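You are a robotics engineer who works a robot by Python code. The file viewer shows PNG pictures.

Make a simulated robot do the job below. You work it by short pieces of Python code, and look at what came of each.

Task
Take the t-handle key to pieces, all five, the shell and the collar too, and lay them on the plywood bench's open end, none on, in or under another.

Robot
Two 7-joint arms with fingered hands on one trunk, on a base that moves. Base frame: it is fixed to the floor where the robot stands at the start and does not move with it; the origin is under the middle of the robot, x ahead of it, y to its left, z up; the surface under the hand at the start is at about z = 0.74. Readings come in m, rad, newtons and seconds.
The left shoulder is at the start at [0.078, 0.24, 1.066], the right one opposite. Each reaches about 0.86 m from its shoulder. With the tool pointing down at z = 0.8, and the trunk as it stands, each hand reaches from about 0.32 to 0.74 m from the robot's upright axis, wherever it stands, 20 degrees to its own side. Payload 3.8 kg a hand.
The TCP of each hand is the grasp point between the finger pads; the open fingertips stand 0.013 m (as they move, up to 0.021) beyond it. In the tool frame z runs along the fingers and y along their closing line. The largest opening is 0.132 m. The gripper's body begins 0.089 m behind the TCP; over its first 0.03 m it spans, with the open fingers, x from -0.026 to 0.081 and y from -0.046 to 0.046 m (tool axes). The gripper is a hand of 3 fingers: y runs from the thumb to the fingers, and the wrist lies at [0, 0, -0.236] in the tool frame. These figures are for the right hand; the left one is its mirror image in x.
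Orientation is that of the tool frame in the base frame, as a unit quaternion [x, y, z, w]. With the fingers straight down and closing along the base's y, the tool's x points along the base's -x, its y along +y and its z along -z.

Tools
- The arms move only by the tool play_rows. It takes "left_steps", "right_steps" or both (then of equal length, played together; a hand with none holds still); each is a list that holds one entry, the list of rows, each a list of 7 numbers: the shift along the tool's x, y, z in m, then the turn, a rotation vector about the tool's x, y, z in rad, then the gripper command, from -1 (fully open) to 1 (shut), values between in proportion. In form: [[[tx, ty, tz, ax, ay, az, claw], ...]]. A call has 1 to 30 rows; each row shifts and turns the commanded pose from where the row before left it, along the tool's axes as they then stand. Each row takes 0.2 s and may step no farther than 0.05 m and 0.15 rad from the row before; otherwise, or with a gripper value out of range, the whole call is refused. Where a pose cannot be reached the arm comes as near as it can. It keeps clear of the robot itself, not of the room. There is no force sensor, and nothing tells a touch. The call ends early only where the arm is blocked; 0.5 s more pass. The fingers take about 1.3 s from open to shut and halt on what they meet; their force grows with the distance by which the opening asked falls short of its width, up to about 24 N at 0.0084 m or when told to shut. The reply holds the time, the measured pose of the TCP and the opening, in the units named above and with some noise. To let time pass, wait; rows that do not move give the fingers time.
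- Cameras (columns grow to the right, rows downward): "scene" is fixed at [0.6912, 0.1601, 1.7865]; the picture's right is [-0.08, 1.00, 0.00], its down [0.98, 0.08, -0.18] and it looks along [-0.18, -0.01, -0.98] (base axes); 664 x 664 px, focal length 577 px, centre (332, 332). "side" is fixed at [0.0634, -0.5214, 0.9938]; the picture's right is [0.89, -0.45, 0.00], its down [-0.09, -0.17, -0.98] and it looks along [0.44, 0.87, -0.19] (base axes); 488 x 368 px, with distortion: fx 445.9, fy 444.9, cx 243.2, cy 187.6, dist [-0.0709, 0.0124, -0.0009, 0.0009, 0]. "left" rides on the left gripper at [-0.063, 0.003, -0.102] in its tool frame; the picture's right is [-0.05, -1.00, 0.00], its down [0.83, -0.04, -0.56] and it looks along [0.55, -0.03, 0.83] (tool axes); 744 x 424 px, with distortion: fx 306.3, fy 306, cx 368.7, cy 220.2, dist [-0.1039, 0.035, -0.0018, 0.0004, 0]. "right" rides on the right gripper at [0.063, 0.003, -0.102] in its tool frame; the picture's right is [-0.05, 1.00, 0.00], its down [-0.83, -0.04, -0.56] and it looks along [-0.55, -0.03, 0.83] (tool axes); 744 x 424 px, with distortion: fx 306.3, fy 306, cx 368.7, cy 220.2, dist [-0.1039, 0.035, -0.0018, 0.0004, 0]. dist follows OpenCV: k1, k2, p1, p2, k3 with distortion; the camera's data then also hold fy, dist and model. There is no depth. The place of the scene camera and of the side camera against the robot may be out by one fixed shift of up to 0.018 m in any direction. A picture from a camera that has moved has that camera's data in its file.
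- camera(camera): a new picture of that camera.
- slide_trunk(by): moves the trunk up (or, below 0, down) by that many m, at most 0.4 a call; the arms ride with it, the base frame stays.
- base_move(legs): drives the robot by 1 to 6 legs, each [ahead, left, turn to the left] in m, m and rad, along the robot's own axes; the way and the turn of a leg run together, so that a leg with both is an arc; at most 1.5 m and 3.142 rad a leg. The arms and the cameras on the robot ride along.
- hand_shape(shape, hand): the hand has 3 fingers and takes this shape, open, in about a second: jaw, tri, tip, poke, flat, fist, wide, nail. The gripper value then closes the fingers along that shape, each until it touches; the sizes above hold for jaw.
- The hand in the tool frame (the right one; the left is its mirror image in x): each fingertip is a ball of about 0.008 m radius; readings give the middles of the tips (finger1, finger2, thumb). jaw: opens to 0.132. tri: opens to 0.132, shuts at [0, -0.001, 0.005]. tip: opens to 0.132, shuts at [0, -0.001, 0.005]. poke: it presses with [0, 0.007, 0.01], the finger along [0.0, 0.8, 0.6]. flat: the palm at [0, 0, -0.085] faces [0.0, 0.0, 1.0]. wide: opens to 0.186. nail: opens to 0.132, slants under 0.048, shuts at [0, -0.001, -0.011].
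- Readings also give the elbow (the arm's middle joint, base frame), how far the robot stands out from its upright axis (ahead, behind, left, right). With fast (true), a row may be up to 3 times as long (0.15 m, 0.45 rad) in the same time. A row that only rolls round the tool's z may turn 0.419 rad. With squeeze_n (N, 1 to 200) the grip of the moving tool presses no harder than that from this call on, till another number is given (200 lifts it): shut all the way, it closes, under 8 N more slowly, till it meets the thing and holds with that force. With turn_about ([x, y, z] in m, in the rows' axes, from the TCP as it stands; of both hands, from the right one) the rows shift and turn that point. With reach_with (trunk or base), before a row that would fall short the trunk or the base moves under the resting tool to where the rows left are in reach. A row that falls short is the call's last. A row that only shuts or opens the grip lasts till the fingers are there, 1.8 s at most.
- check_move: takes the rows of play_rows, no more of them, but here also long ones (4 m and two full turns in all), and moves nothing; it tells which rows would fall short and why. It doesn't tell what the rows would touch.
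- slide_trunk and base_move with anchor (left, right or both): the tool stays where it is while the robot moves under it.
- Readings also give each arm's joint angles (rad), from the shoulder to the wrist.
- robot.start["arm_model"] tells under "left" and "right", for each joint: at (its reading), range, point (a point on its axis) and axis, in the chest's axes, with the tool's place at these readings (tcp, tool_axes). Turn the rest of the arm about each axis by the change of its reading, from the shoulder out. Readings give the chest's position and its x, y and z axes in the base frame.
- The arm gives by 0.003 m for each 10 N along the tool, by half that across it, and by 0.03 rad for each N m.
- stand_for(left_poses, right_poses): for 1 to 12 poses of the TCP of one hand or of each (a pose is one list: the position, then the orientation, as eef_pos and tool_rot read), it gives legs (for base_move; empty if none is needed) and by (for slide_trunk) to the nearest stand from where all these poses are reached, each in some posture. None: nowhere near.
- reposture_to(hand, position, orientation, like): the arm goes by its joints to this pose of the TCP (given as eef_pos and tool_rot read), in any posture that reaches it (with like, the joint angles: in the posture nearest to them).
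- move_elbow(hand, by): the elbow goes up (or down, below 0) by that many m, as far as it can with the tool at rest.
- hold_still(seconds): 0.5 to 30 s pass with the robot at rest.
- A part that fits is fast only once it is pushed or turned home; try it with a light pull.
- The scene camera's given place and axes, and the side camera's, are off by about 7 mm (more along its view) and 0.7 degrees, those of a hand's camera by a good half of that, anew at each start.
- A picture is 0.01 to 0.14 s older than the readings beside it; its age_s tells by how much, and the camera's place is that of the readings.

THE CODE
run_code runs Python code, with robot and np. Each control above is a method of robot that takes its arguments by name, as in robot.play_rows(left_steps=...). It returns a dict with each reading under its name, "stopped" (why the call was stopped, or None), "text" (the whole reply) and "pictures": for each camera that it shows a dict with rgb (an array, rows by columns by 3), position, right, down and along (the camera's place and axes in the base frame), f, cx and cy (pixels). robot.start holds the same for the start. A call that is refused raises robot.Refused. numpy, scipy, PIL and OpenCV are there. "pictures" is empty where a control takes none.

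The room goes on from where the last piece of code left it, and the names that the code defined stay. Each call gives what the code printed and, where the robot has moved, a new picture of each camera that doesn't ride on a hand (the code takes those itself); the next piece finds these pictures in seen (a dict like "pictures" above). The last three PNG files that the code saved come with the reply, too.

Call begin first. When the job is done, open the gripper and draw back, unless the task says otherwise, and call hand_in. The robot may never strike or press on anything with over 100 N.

Request:
begin()

```text
The code runs in /workdir/runs/start0.
time: 0.0
left_eef_pos: [0.3511, 0.3847, 1.0002]
left_tool_rot: [-0.001, 1.0, 0.001, 0.001]
left_gripper_width: 0.1318
left_shape: jaw
left_fingertips: [[-0.0118, 0.074, 0.0052], [0.0119, 0.0734, 0.0044], [0.0005, -0.0749, 0.0043]]
left_joint angles: [0.997, 2.313, -0.387, 2.131, -0.906, 1.415, -1.11]
left_elbow: [0.0742, 0.4959, 1.2641]
right_eef_pos: [0.4394, 0.0205, 1.0404]
right_tool_rot: [0.001, 1.0, 0.0, 0.0]
right_gripper_width: 0.1322
right_shape: jaw
right_fingertips: [[0.0129, 0.0738, 0.0049], [-0.0117, 0.0744, 0.005], [-0.0004, -0.0747, 0.0035]]
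right_joint angles: [2.135, 0.592, -0.885, 1.604, 1.752, -2.011, -0.016]
right_elbow: [0.4059, -0.2466, 1.1445]
trunk travel left (down, up): [-0.375, 0.107]
robot x, y, heading: [-0.0011, 0.0004, -0.002]
stands out: [0.492, 0.28, 0.575, 0.315]
chest position: [0.0416, -0.0002, 1.0744]
chest axes: [[0.8929, 0.0, -0.4503], [0.0, 1.0, 0.0], [0.4503, 0.0, 0.8929]]
at 0 s; pictures: scene, side
```

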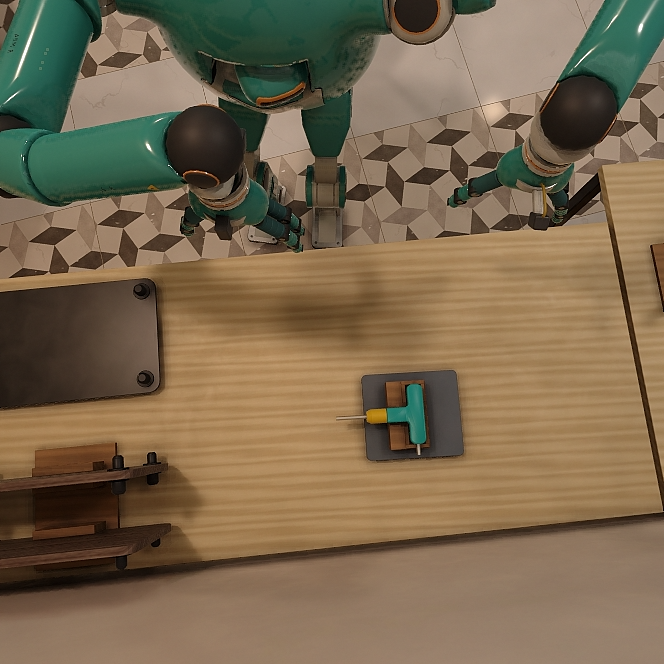

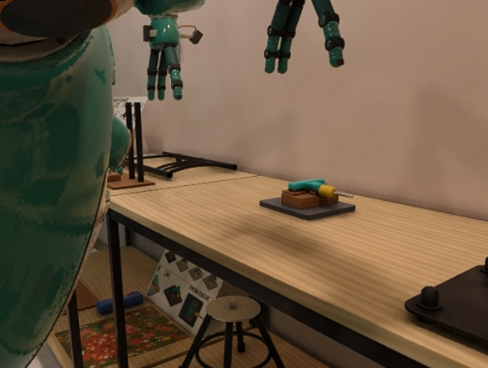

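```python
from PIL import Image
import cv2, json
st=robot.start
print(st.keys())
for k,v in st.items():
    if k not in('pictures',): print(k, v if k!='text' else '')
def save(rgb,name,box=None,s=1):
    im=Image.fromarray(np.asarray(rgb).astype(np.uint8))
    if box: im=im.crop(box)
    if s!=1: im=im.resize((int(im.width*s),int(im.height*s)),Image.LANCZOS)
    im.save(name)
P=st['pictures']
for k,v in P.items(): print(k,{a:b for a,b in v.items() if a!='rgb'})
save(P['scene']['rgb'],'a.png',(320,350,490,480),6)
save(P['side']['rgb'],'b.png',(245,160,375,235),8)
l=robot.camera(camera='left'); r=robot.camera(camera='right')
print(l.keys())
save(np.vstack([l['pictures']['left']['rgb'],r['pictures']['right']['rgb']]),'c.png')
```

```text
dict_keys(['stopped', 'text', 'time', 'left_eef_pos', 'left_tool_rot', 'left_gripper_width', 'left_shape', 'left_fingertips', 'left_joint angles', 'left_elbow', 'right_eef_pos', 'right_tool_rot', 'right_gripper_width', 'right_shape', 'right_fingertips', 'right_joint angles', 'right_elbow', 'trunk travel left (down, up)', 'robot x, y, heading', 'stands out', 'chest position', 'chest axes', 'pictures', 'arm_model'])
stopped None
text 
time 0.0
left_eef_pos [0.3511, 0.3847, 1.0002]
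left_tool_rot [-0.001, 1.0, 0.001, 0.001]
left_gripper_width 0.1318
left_shape jaw
left_fingertips [[-0.0118, 0.074, 0.0052], [0.0119, 0.0734, 0.0044], [0.0005, -0.0749, 0.0043]]
left_joint angles [0.997, 2.313, -0.387, 2.131, -0.906, 1.415, -1.11]
left_elbow [0.0742, 0.4959, 1.2641]
right_eef_pos [0.4394, 0.0205, 1.0404]
right_tool_rot [0.001, 1.0, 0.0, 0.0]
right_gripper_width 0.1322
right_shape jaw
right_fingertips [[0.0129, 0.0738, 0.0049], [-0.0117, 0.0744, 0.005], [-0.0004, -0.0747, 0.0035]]
right_joint angles [2.135, 0.592, -0.885, 1.604, 1.752, -2.011, -0.016]
right_elbow [0.4059, -0.2466, 1.1445]
trunk travel left (down, up) [-0.375, 0.107]
robot x, y, heading [-0.0011, 0.0004, -0.002]
stands out [0.492, 0.28, 0.575, 0.315]
chest position [0.0416, -0.0002, 1.0744]
chest axes [[0.8929, 0.0, -0.4503], [0.0, 1.0, 0.0], [0.4503, 0.0, 0.8929]]
arm_model {'left': {'at': [0.99658, 2.31308, -0.38694, 2.1307, -0.90617, 1.41511, -1.10951], 'range': [[-1.15192, 2.96706], [-0.40143, 2.56563], [-2.56563, 2.56563], [0.03491, 2.51327], [-2.86234, 2.86234], [-2.00713, 2.00713], [-3.00197, 3.00197]], 'point': [[0.02, 0.1739, 0.0], [0.0371, 0.2402, 0.0089], [0.0024, 0.317, 0.0562], [-0.0554, 0.4958, 0.1848], [0.0299, 0.4735, 0.2314], [0.2039, 0.3845, 0.2841], [0.2286, 0.3845, 0.2349]], 'axis': [[0.0, -0.9553, -0.2955], [0.5431, -0.2481, 0.8021], [0.3594, -0.7947, -0.4892], [0.4977, 0.6067, -0.6199], [-0.8597, 0.4397, -0.26], [0.3974, 0.8955, 0.2004], [-0.4504, 0.0, 0.8929]], 'slides': [False, False, False, False, False, False, False], 'tcp': [0.3103, 0.3845, 0.073], 'tool_axes': [[-0.8929, 0.0, -0.4504], [0.0, 1.0, 0.0], [0.4504, 0.0, -0.8929]]}, 'right': {'at': [2.13541, 0.59184, -0.88436, 1.60396, 1.75196, -2.0101, -0.01536], 'range': [[-1.15192, 2.96706], [-0.40143, 2.56563],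 [-2.56563, 2.56563], [0.03491, 2.51327], [-2.86234, 2.86234], [-2.00713, 2.00713], [-3.00197, 3.00197]], 'point': [[0.02, -0.1739, 0.0], [0.0372, -0.2337, 0.0299], [0.1155, -0.2456, 0.0855], [0.2936, -0.2468, 0.2272], [0.3004, -0.1634, 0.2814], [0.2644, 0.0197, 0.3597], [0.2892, 0.0197, 0.3106]], 'axis': [[0.0, -0.9553, 0.2955], [0.5351, -0.2497, -0.8071], [0.8091, -0.1234, 0.5746], [-0.5679, -0.4156, 0.7105], [-0.1779, 0.9048, 0.387], [0.8928, -0.017, 0.4501], [0.4502, 0.0005, -0.8929]], 'slides': [False, False, False, False, False, False, False], 'tcp': [0.3708, 0.0198, 0.1487], 'tool_axes': [[-0.8929, 0.0017, -0.4502], [0.0013, 1.0, 0.0012], [0.4502, 0.0005, -0.8929]]}}
scene {'position': array([0.6912, 0.1601, 1.7865]), 'right': array([-0.0817,  0.9967,  0.    ]), 'down': array([ 0.9808,  0.0804, -0.1779]), 'along': array([-0.1773, -0.0145, -0.984 ]), 'f': 576.8, 'cx': 332.0, 'cy': 332.0, 'age_s': 0.078}
right {'position': array([0.3785, 0.025 , 1.1413]), 'right': array([0.0537, 0.9986, 0.0011]), 'down': array([ 0.8303, -0.0453,  0.5554]), 'along': array([ 0.5548, -0.029 , -0.8315]), 'f': 306.3, 'cx': 368.7, 'cy': 220.2, 'fy': 306.0, 'dist': array([-0.1039,  0.035 , -0.0018,  0.0004,  0.    ]), 'model': 'radial', 'age_s': 0.048}
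left {'position': array([0.4143, 0.3867, 1.1022]), 'right': array([ 0.054 , -0.9985,  0.0012]), 'down': array([-0.8305, -0.0442,  0.5552]), 'along': array([-0.5544, -0.031 , -0.8317]), 'f': 306.3, 'cx': 368.7, 'cy': 220.2, 'fy': 306.0, 'dist': array([-0.1039,  0.035 , -0.0018,  0.0004,  0.    ]), 'model': 'radial', 'age_s': 0.038}
side {'position': array([ 0.0634, -0.5214,  0.9938]), 'right': array([ 0.8915, -0.4531,  0.    ]), 'down': array([-0.0876, -0.1723, -0.9811]), 'along': array([ 0.4446,  0.8746, -0.1933]), 'f': 445.9, 'cx': 243.2, 'cy': 187.6, 'fy': 444.9, 'dist': array([-0.0709,  0.0124, -0.0009,  0.0009,  0.    ]), 'model': 'radial', 'age_s': 0.12}
dict_keys(['stopped', 'text', 'taken', 'pictures'])
at 0 s; pictures: a.png, b.png, c.png
```

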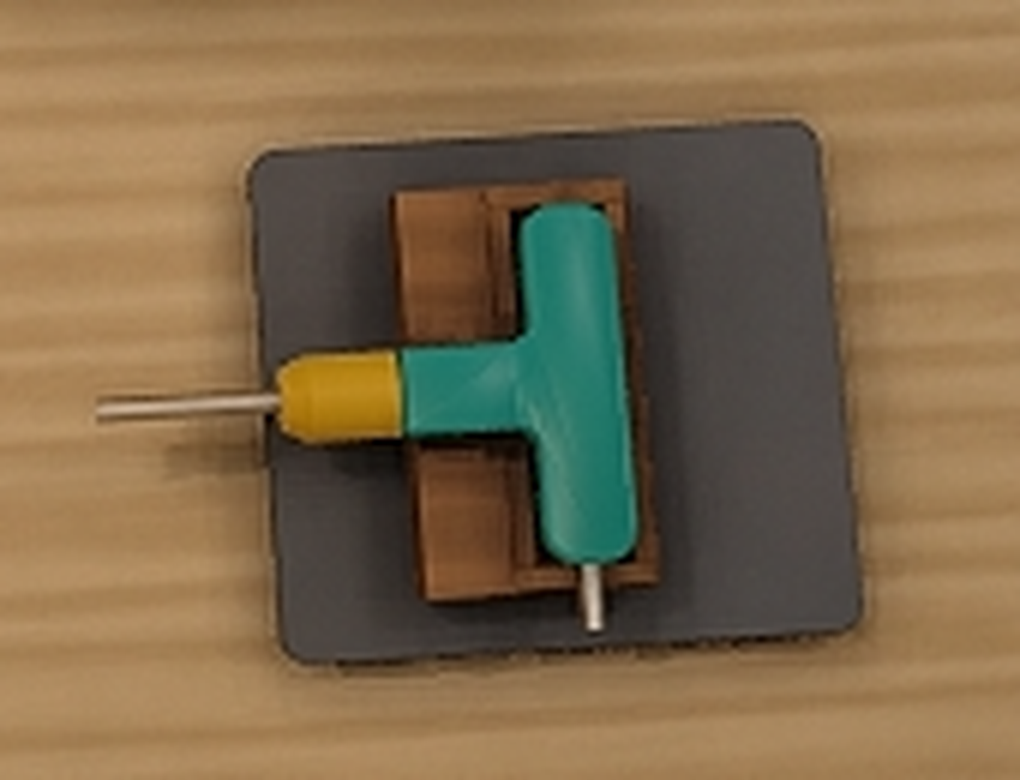

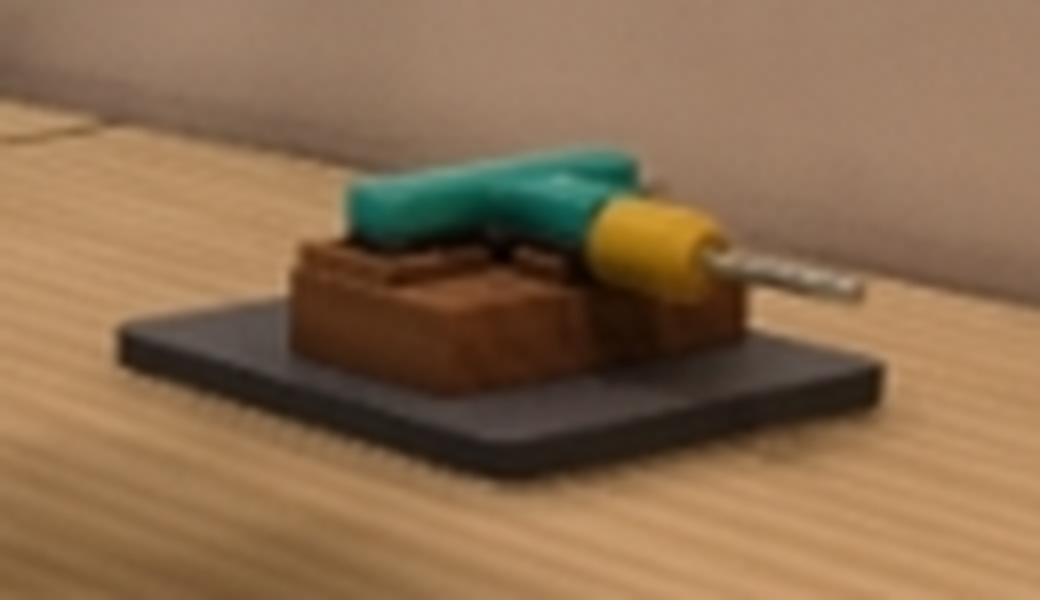

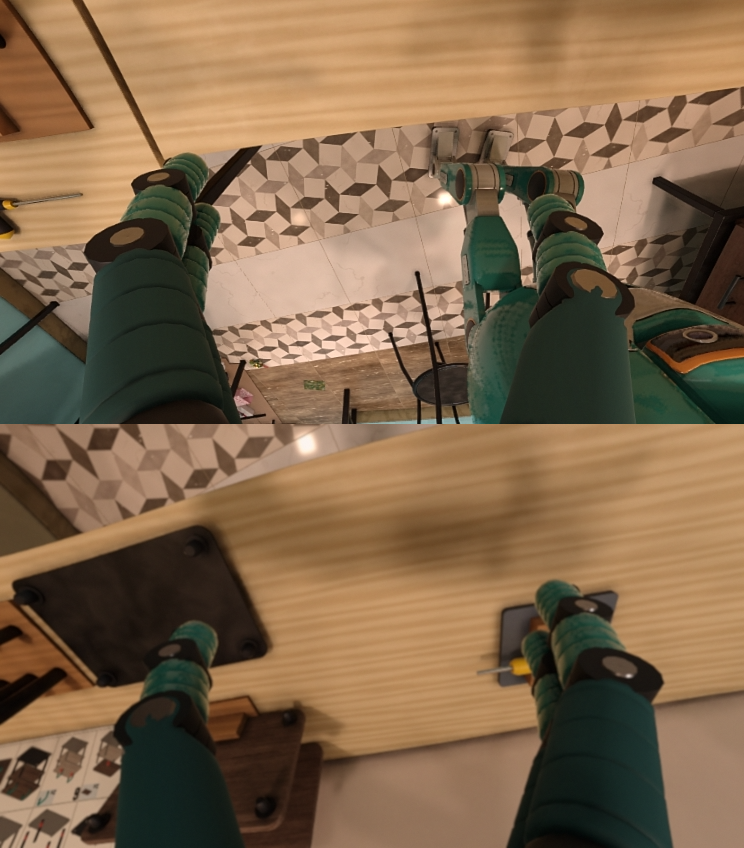

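```python
from scipy.spatial.transform import Rotation as R
S=dict(st)
def upd(r):
    for k,v in r.items():
        if k not in ('pictures',): S[k]=v
    return r
def pose(h): return np.array(S[h+'_eef_pos'],float), R.from_quat(S[h+'_tool_rot'])
GR={'left':-1.0,'right':-1.0}
def mkrows(p0,r0,p1,r1,g,step=0.04,astep=0.13,n=None):
    d=np.linalg.norm(p1-p0); rv=(r0.inv()*r1).as_rotvec(); a=np.linalg.norm(rv)
    if n is None: n=max(1,int(np.ceil(d/step-1e-9)),int(np.ceil(a/astep-1e-9)))
    rows=[]
    for i in range(n):
        ri=r0*R.from_rotvec(rv*i/n)
        rows.append([*map(float,ri.inv().apply((p1-p0)/n)),*map(float,rv/n),float(g)])
    return rows
def show(h):
    p,r=pose(h)
    print(h,'t',S['time'],'p',p,'x',r.as_matrix()[:,0].round(3),'y',r.as_matrix()[:,1].round(3),'z',r.as_matrix()[:,2].round(3),'w',S[h+'_gripper_width'],'stop',S['stopped'])
def play(h,rows,**kw):
    r=None
    for i in range(0,len(rows),30):
        r=upd(robot.play_rows(**{h+'_steps':[rows[i:i+30]]},**kw))
        if r['stopped']: print('STOP',r['stopped']); break
    GR[h]=rows[-1][6]
    return r
def go(h,p=None,r=None,g=None,step=0.04,astep=0.13,quiet=False,**kw):
    p0,r0=pose(h)
    p=p0 if p is None else np.array(p,float); r=r0 if r is None else r
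    g=GR[h] if g is None else g
    res=play(h,mkrows(p0,r0,p,r,g,step,astep),**kw)
    if not quiet: show(h)
    return res
def chk(h,p,r):
    p0,r0=pose(h)
    res=robot.check_move(**{h+'_steps':[mkrows(p0,r0,np.array(p,float),r,GR[h])[:30]]})
    print(res['text'])
def Rzy(z,y):
    z=np.array(z,float); z/=np.linalg.norm(z); y=np.array(y,float); y-=z*(y@z); y/=np.linalg.norm(y)
    return R.from_matrix(np.column_stack([np.cross(y,z),y,z]))
def Rdown(yaw):  # yaw in deg about base z from the start orientation
    return R.from_euler('z',yaw,degrees=True)*R.from_quat([0,1,0,0])
def cam(c): return robot.camera(camera=c)['pictures'][c]
def KD(c):
    K=np.array([[c['f'],0,c['cx']],[0,c.get('fy',c['f']),c['cy']],[0,0,1.]]); D=np.array(c.get('dist',np.zeros(5)),float)
    return K,D
def ray(c,uv):
    K,D=KD(c); x,y=cv2.undistortPointsIter(np.array([[uv]],float),K,D,None,None,(3,50,1e-9))[0,0]
    d=np.array(c['along'])+x*np.array(c['right'])+y*np.array(c['down'])
    return np.array(c['position'],float),d/np.linalg.norm(d)
def onz(c,uv,z):
    o,d=ray(c,uv); return o+d*(z-o[2])/d[2]
def proj(c,p):
    K,D=KD(c); p=np.atleast_2d(np.array(p,float))-c['position']
    q=np.column_stack([p@c['right'],p@c['down'],p@c['along']])
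    return cv2.projectPoints(q,np.zeros(3),np.zeros(3),K,D)[0][:,0].squeeze()
def tri(*obs):
    A=np.zeros((3,3));b=np.zeros(3)
    rs=[ray(c,uv) for c,uv in obs]
    for o,d in rs:
        M=np.eye(3)-np.outer(d,d);A+=M;b+=M@o
    p=np.linalg.solve(A,b)
    return p.round(4),[round(float(np.linalg.norm(np.cross(p-o,d))),4) for o,d in rs]
np.set_printoptions(precision=4,suppress=True)
sc=P['scene']; sd=P['side']
for name,a,b in [('tip',(320+97/6,350+411/6),(245+862/8,160+290/8)),('plate corner',(320+255/6,350+155/6),(245+505/8,160+440/8))]:
    print(name,tri((sc,a),(sd,b)))
for uv in [(0,280),(604,222),(660,514),(0,588),(160,280),(160,395),(170,470),(170,530)]: print(uv,onz(sc,uv,0.74))
chk('right',[0.58,0.22,0.93],Rdown(0))
```

```text
tip (array([0.6614, 0.1645, 0.802 ]), [0.0003, 0.0003])
plate corner (array([0.5815, 0.2054, 0.7627]), [0.0003, 0.0003])
(0, 280) [ 0.4548 -0.4837  0.74  ]
(604, 222) [0.2474 0.645  0.74  ]
(660, 514) [0.7774 0.7413 0.74  ]
(0, 588) [ 0.9915 -0.3839  0.74  ]
(160, 280) [ 0.4303 -0.1847  0.74  ]
(160, 395) [ 0.6434 -0.1558  0.74  ]
(170, 470) [ 0.7731 -0.1204  0.74  ]
(170, 530) [ 0.8738 -0.1071  0.74  ]
right hand would fall short: row 6, 7 (row 6: the arm is stretched; short by 0.022 m and 0.0 rad; no clear posture reaches the last pose from here; it does with the base 0.071 m ahead and 0.071 to the left; it does with the tool turned by [0.367, -0.367, 0.0] rad about the base axes; with reach_with the robot looks for a place from which the rows are in reach)
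right fingertips at the last pose, as now bent (base frame): [[0.568, 0.293, 0.925], [0.592, 0.293, 0.925], [0.58, 0.144, 0.926]]
at 0 s; pictures: scene, side
```

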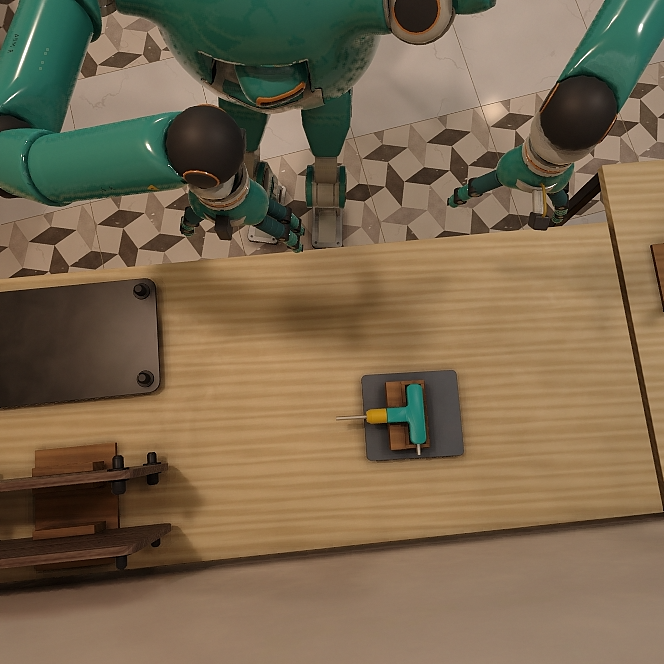

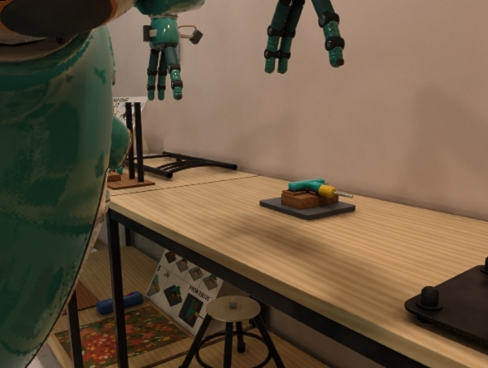

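```python
chk('left',[0.63,0.27,0.88],Rdown(0))
go('left',[0.63,0.27,0.95],Rdown(0))
L1=cam('left')
go('left',[0.65,0.265,0.86],Rdown(0))
L2=cam('left')
save(L1['rgb'],'a.png',None,1.5); save(L2['rgb'],'b.png',None,2)
```

```text
every row is in reach
left fingertips at the last pose, as now bent (base frame): [[0.642, 0.343, 0.874], [0.618, 0.343, 0.874], [0.629, 0.194, 0.875]]
left t 4.0 p [0.629  0.2681 0.9507] x [-1.     0.     0.004] y [0. 1. 0.] z [-0.004  0.    -1.   ] w 0.1318 stop None
left t 5.0 p [0.6499 0.266  0.8587] x [-1.     0.     0.002] y [0. 1. 0.] z [-0.002  0.    -1.   ] w 0.1318 stop None
at 5 s; pictures: scene, side, a.png, b.png
```

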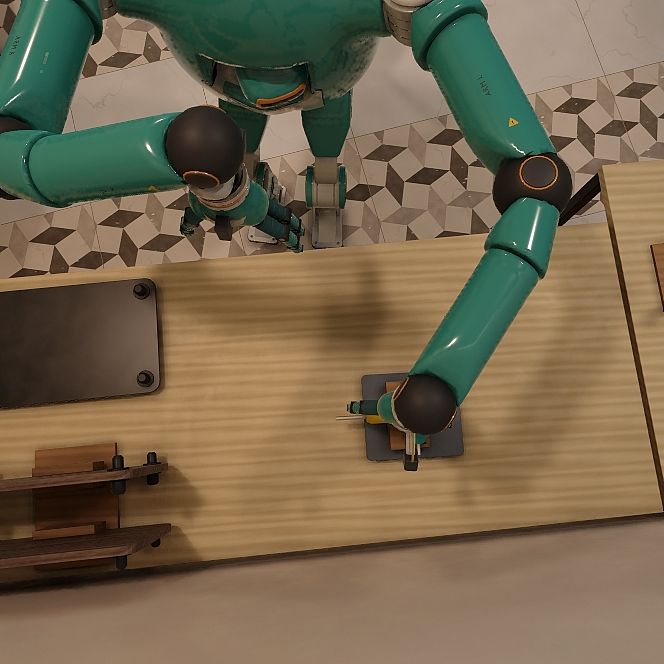

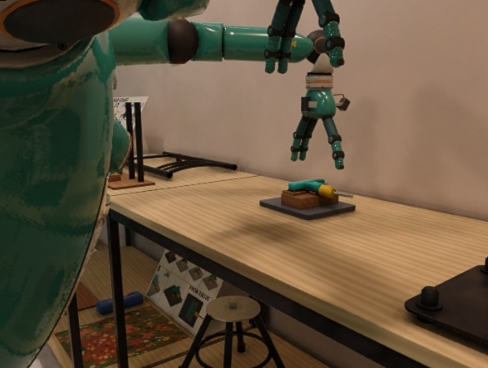

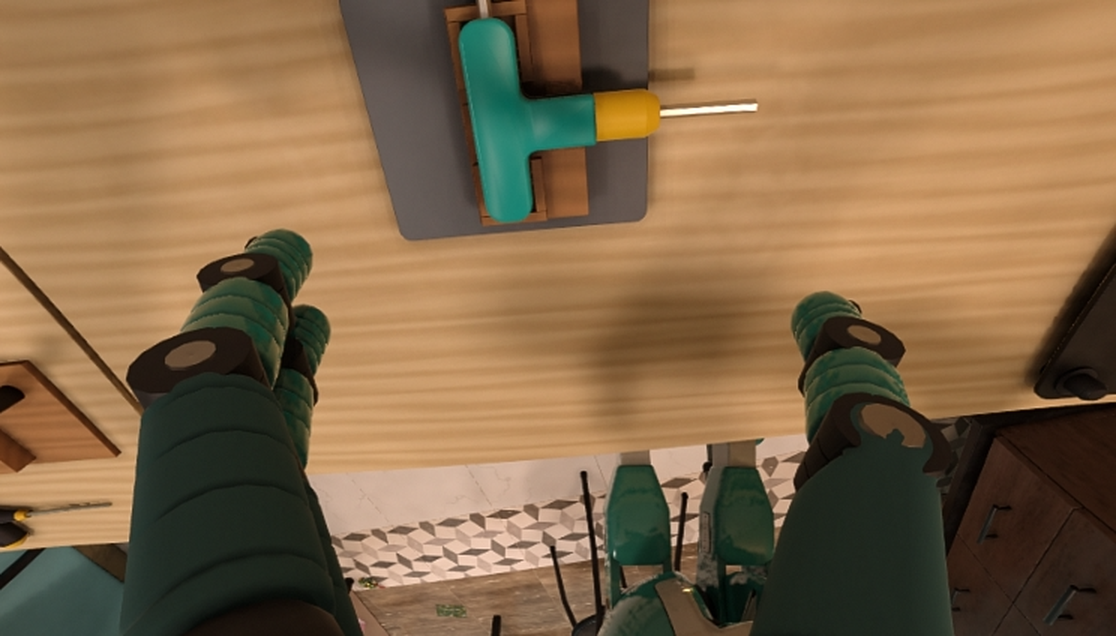

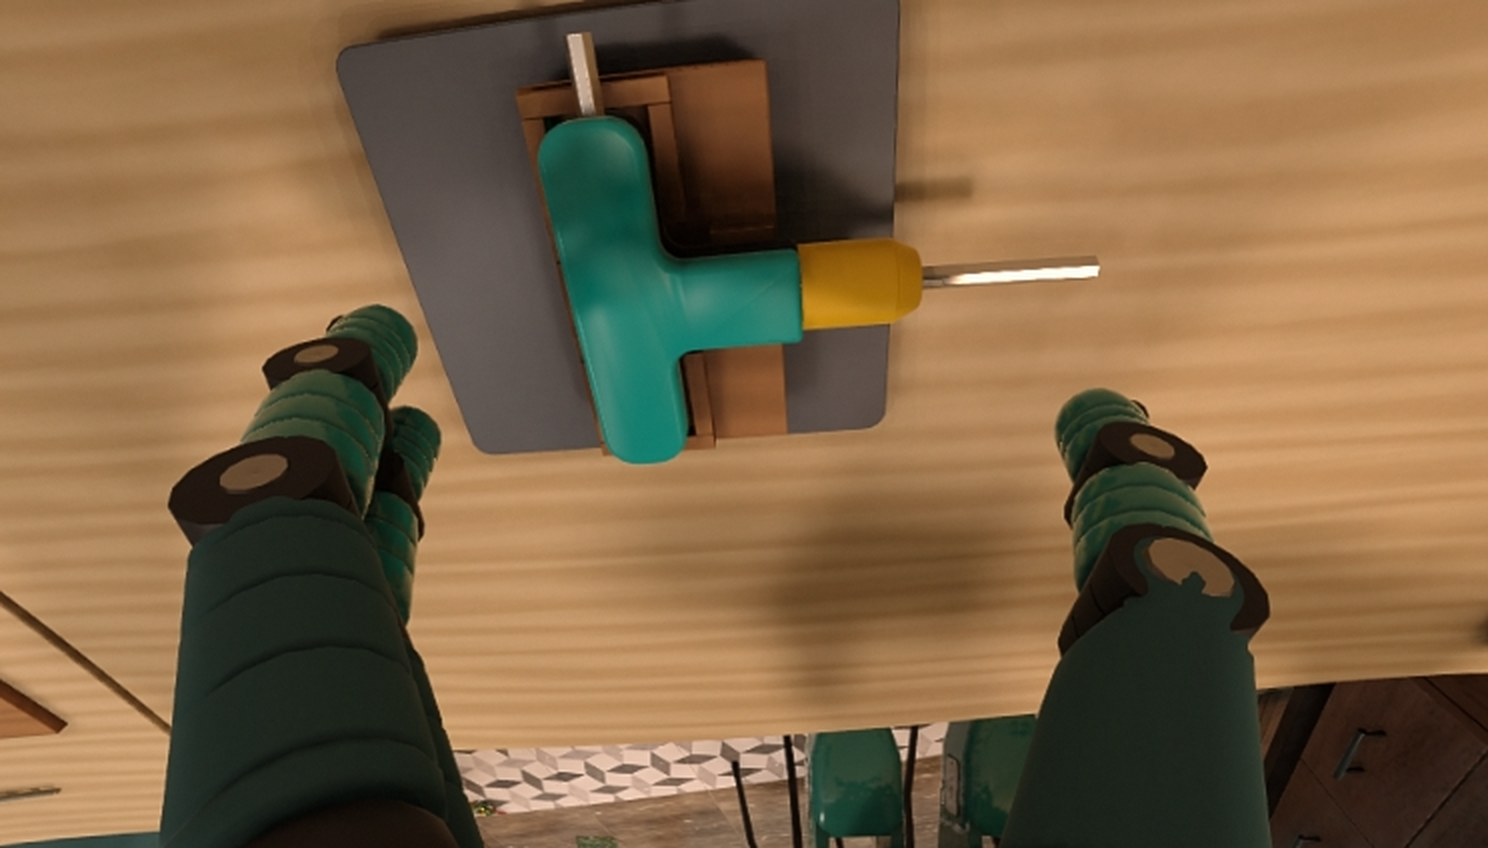

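```python
go('left',[0.66,0.20,0.87],Rdown(0)); L3=cam('left')
go('left',[0.66,0.34,0.87],Rdown(0)); L4=cam('left')
# low view from far side
Rt=R.from_euler('y',25,degrees=True)*Rdown(0)
print(Rt.as_matrix())
chk('left',[0.68,0.27,0.85],Rt)
save(L3['rgb'],'a.png',(100,0,600,300),3); save(L4['rgb'],'b.png',(250,0,744,300),3)
```

```text
left t 5.8 p [0.6604 0.1998 0.8711] x [-1.     0.002  0.002] y [0.002 1.    0.002] z [-0.002  0.002 -1.   ] w 0.1318 stop None
left t 7.0 p [0.6603 0.3418 0.8698] x [-1.    0.   -0.01] y [0. 1. 0.] z [ 0.01  0.   -1.  ] w 0.1318 stop None
[[-0.9063  0.     -0.4226]
 [ 0.      1.      0.    ]
 [ 0.4226  0.     -0.9063]]
left hand would fall short: row 2, 3, 4 (row 2: the arm is stretched; short by 0.009 m and 0.052 rad; no clear posture reaches the last pose from here; it does with the base 0.1 m ahead and 0.0 to the left and the trunk moved by -0.15; it does with the tool turned by [0.0, -0.524, 0.0] rad about the base axes; with reach_with the robot looks for a place from which the rows are in reach)
left fingertips at the last pose, as now bent (base frame): [[0.688, 0.342, 0.839], [0.667, 0.342, 0.849], [0.678, 0.193, 0.846]]
at 7 s; pictures: scene, side, a.png, b.png
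```

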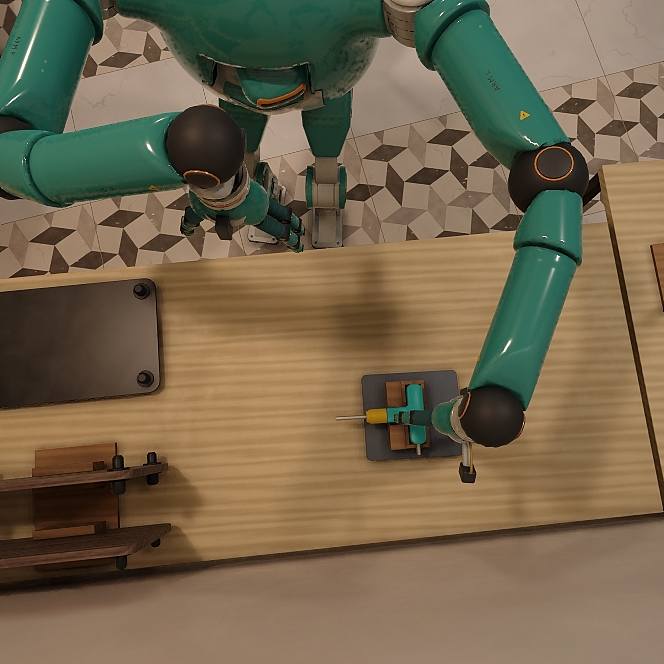

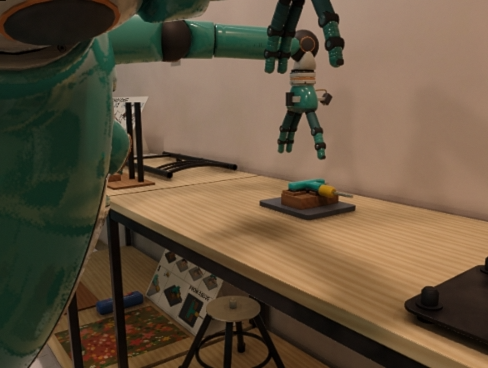

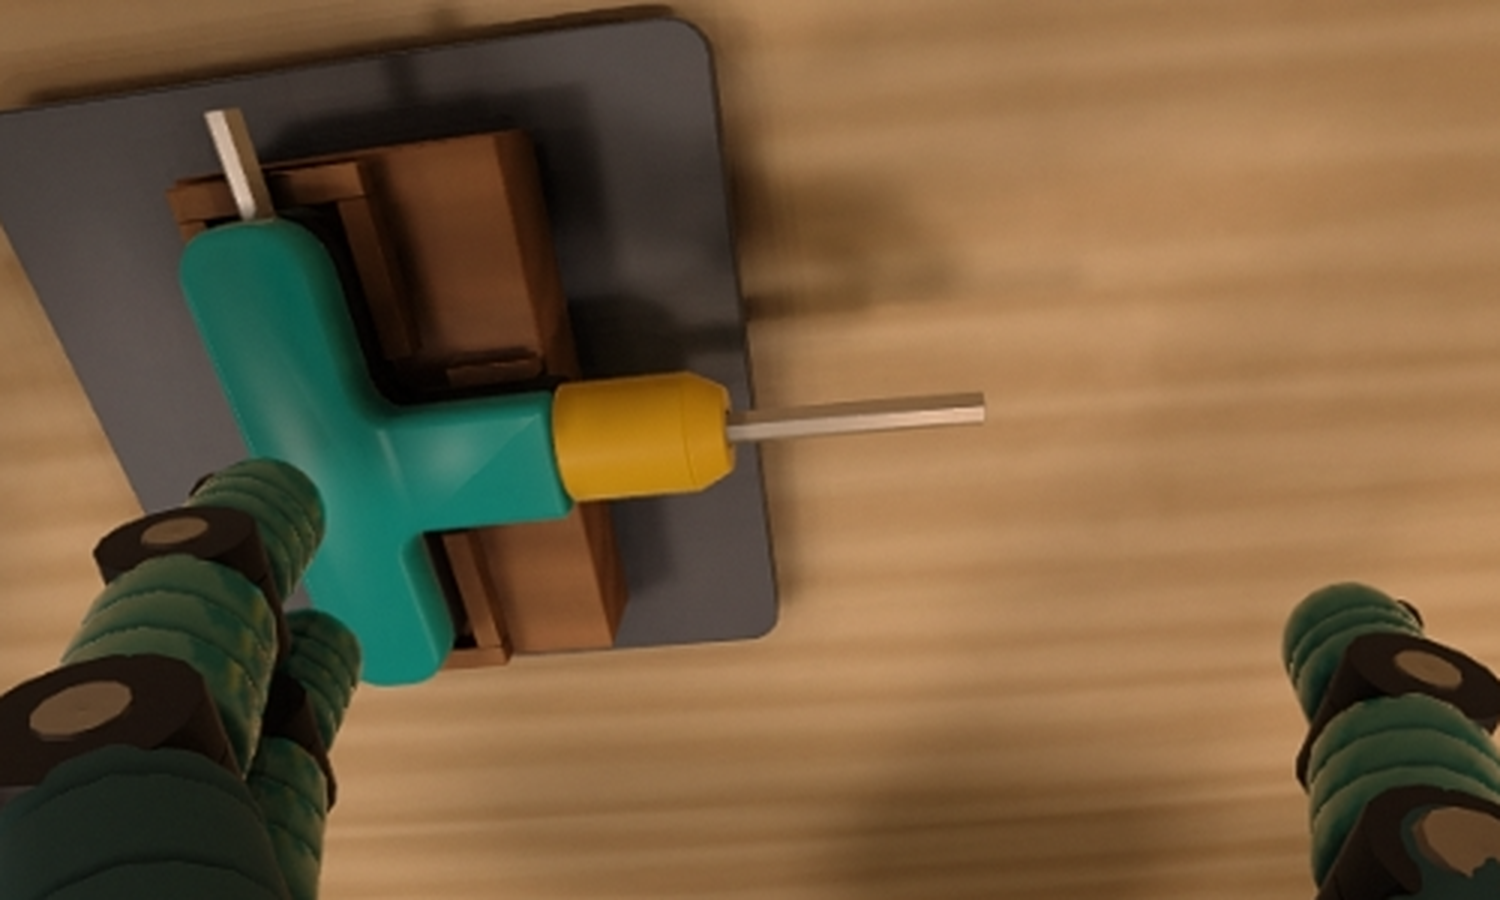

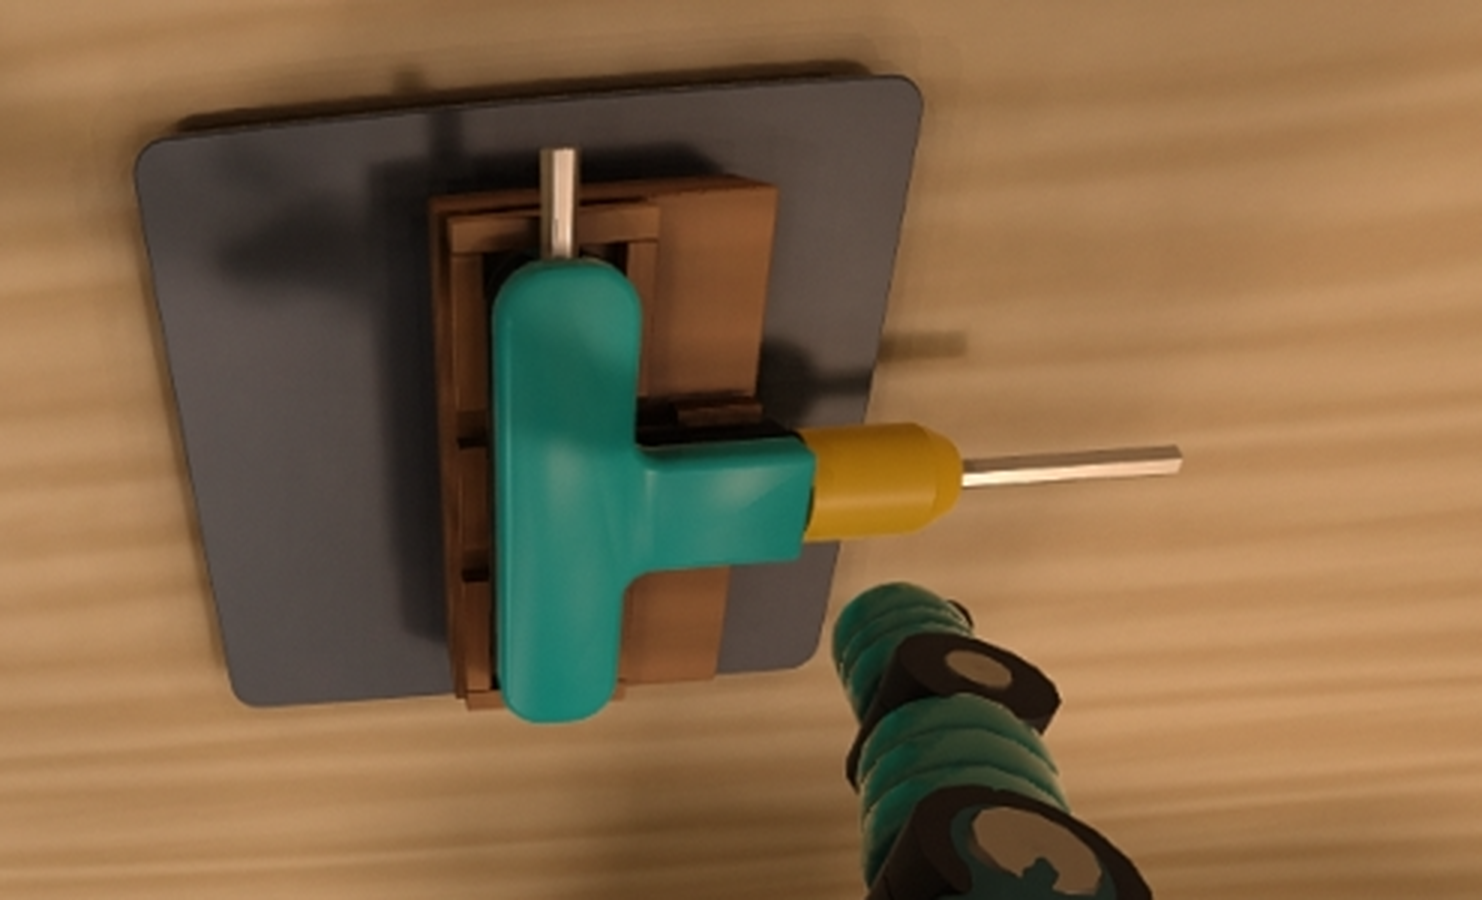

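```python
f1=lambda x,y:(L1,(x/1.5,y/1.5)); f2=lambda x,y:(L2,(x/2,y/2)); f3=lambda x,y:(L3,(100+x/3,y/3)); f4=lambda x,y:(L4,(250+x/3,y/3))
print('shaft tip',tri(f1(757,107),f2(1098,267),f3(984,406),f4(1180,459)))
print('shaft at collar',tri(f1(661,112),f2(922,277),f3(728,426),f4(960,474)))
print('bit tip',tri(f2(579,35),f3(223,110),f4(560,150)))
print('bit root',tri(f1(483,18),f2(591,115),f3(258,219),f4(560,259)))
print('block corner far right top',tri(f2(765,60),f3(495,134),f4(777,185)))
print('block corner near right top',tri(f1(588,214),f2(787,434),f3(611,646),f4(715,678)))
print('rim corner far right',tri(f2(667,75),f3(357,163),f4(660,207)))
print('rim corner far left',tri(f2(520,91),f3(176,183),f4(447,220)))
print('rim corner near right',tri(f1(547,219),f2(714,446),f3(505,663),f4(622,698)))
print('plate far right', tri(f3(700,28),f4(915,82)))
print('plate near right', tri(f1(643,217),f2(880,423),f3(772,631),f4(810,662)))
print('plate near left', tri(f1(404,236),f2(479,449),f4(240,701)))
print('shell near end', tri(f1(510,222),f2(645,463),f3(398,686),f4(555,722)))
print('shell neck far corner', tri(f2(798,250),f3(550,392),f4(808,445)))
print('shell neck near corner', tri(f2(802,340),f3(570,515),f4(800,557)))
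```

```text
shaft tip (array([0.6669, 0.1641, 0.7975]), [0.001, 0.0009, 0.0001, 0.0016])
shaft at collar (array([0.6611, 0.2145, 0.8002]), [0.0011, 0.0007, 0.0001, 0.0018])
bit tip (array([0.714 , 0.3058, 0.7927]), [0.0008, 0.0003, 0.0011])
bit root (array([0.6964, 0.304 , 0.7943]), [0.0021, 0.0009, 0.001, 0.0009])
block corner far right top (array([0.7104, 0.2605, 0.7812]), [0.0008, 0.0004, 0.0013])
block corner near right top (array([0.5976, 0.2448, 0.7837]), [0.0012, 0.001, 0.0006, 0.0014])
rim corner far right (array([0.7056, 0.2849, 0.7886]), [0.0005, 0.0005, 0.001])
rim corner far left (array([0.7005, 0.3239, 0.7841]), [0.0006, 0.0001, 0.0006])
rim corner near right (array([0.5952, 0.2699, 0.7899]), [0.0008, 0.0008, 0.0005, 0.0009])
plate far right (array([0.7307, 0.2244, 0.7539]), [0.0014, 0.0014])
plate near right (array([0.5887, 0.2054, 0.7591]), [0.0013, 0.0009, 0.0008, 0.001])
plate near left (array([0.5667, 0.3678, 0.7576]), [0.0008, 0.0011, 0.0006])
shell near end (array([0.5984, 0.2907, 0.8056]), [0.0008, 0.0008, 0.0008, 0.0013])
shell neck far corner (array([0.6663, 0.2491, 0.8005]), [0.0005, 0.0001, 0.0004])
shell neck near corner (array([0.6432, 0.2459, 0.8058]), [0.001, 0.0003, 0.0012])
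at 7 s; pictures: none, as the robot has not moved
```

```python
go('left',[0.52,0.36,0.97],Rdown(0))
r=upd(robot.base_move(legs=[[0.0,0.20,0.0],[0.085,0.0,0.0],[0,0,0.135]]))
print(r['text'])
```

```text
left t 8.5 p [0.5193 0.3599 0.9685] x [-1.  0.  0.] y [0. 1. 0.] z [ 0.  0. -1.] w 0.1318 stop None
time: 12.3
left_eef_pos: [0.5503, 0.6266, 0.9691]
left_tool_rot: [-0.065, 0.998, -0.001, -0.002]
left_gripper_width: 0.1318
left_shape: jaw
left_fingertips: [[-0.0118, 0.074, 0.0052], [0.0119, 0.0734, 0.0044], [0.0005, -0.0749, 0.0043]]
left_joint angles: [2.087, 1.545, -1.372, 1.637, -1.299, 1.684, -0.995]
left_elbow: [0.2744, 0.7279, 1.1658]
right_eef_pos: [0.5173, 0.2799, 1.0397]
right_tool_rot: [-0.066, 0.998, 0.001, -0.001]
right_gripper_width: 0.1322
right_shape: jaw
right_fingertips: [[0.0129, 0.0738, 0.0049], [-0.0117, 0.0744, 0.005], [-0.0004, -0.0747, 0.0035]]
right_joint angles: [2.152, 0.592, -0.88, 1.599, 1.758, -2.019, -0.012]
right_elbow: [0.5183, 0.0131, 1.1454]
trunk travel left (down, up): [-0.37, 0.111]
robot x, y, heading: [0.0809, 0.2027, 0.135]
stands out: [0.608, 0.28, 0.568, 0.315]
chest position: [0.1257, 0.2081, 1.0695]
chest axes: [[0.8811, 0.1185, -0.4578], [-0.1331, 0.9911, 0.0003], [0.4537, 0.0607, 0.8891]]
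at 12 s; pictures: scene, side
```

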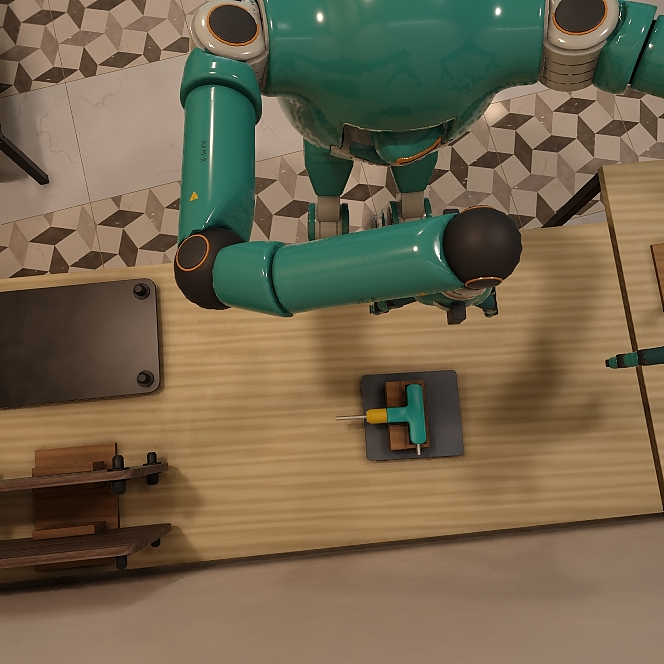

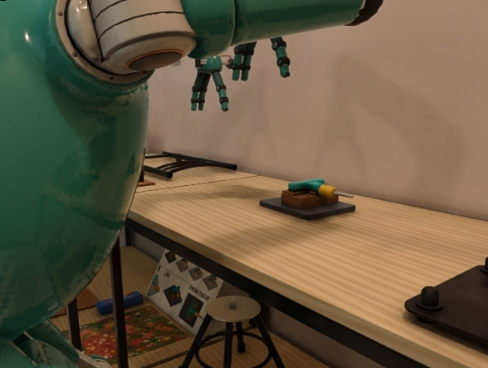

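```python
go('left',[0.52,0.55,0.97],Rdown(7.7))
go('right',[0.64,0.27,0.90],Rdown(7.7)); R1=cam('right')
go('right',[0.63,0.26,0.85],Rdown(7.7)); R2=cam('right')
go('right',[0.65,0.24,0.87],Rdown(52)); R3=cam('right')
go('right',[0.66,0.23,0.86],Rdown(97.7)); R4=cam('right')
print(S['right_joint angles'])
save(R2['rgb'],'a.png',(120,0,620,300),3);save(R3['rgb'],'b.png',(120,0,620,300),3); save(R4['rgb'],'c.png',(120,0,620,300),3)
```

```text
left t 13.2 p [0.5199 0.5516 0.9703] x [-0.991 -0.134 -0.   ] y [-0.134  0.991  0.   ] z [ 0.  0. -1.] w 0.1318 stop None
right t 14.8 p [0.6394 0.2697 0.9005] x [-0.991 -0.134  0.002] y [-0.134  0.991  0.002] z [-0.002  0.002 -1.   ] w 0.1322 stop None
right t 15.8 p [0.6313 0.2604 0.8496] x [-0.991 -0.134  0.002] y [-0.134  0.991  0.002] z [-0.002  0.002 -1.   ] w 0.1322 stop None
right t 17.4 p [0.6489 0.2408 0.8708] x [-0.613 -0.79  -0.   ] y [-0.79   0.613 -0.004] z [ 0.004 -0.003 -1.   ] w 0.1322 stop None
right t 19.2 p [0.6596 0.2287 0.8606] x [ 0.128 -0.992  0.004] y [-0.992 -0.128 -0.001] z [ 0.002 -0.004 -1.   ] w 0.1322 stop None
[1.957, 0.71, -1.274, 1.351, 1.585, -1.592, -2.068]
at 19 s; pictures: scene, side, a.png, b.png, c.png
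```

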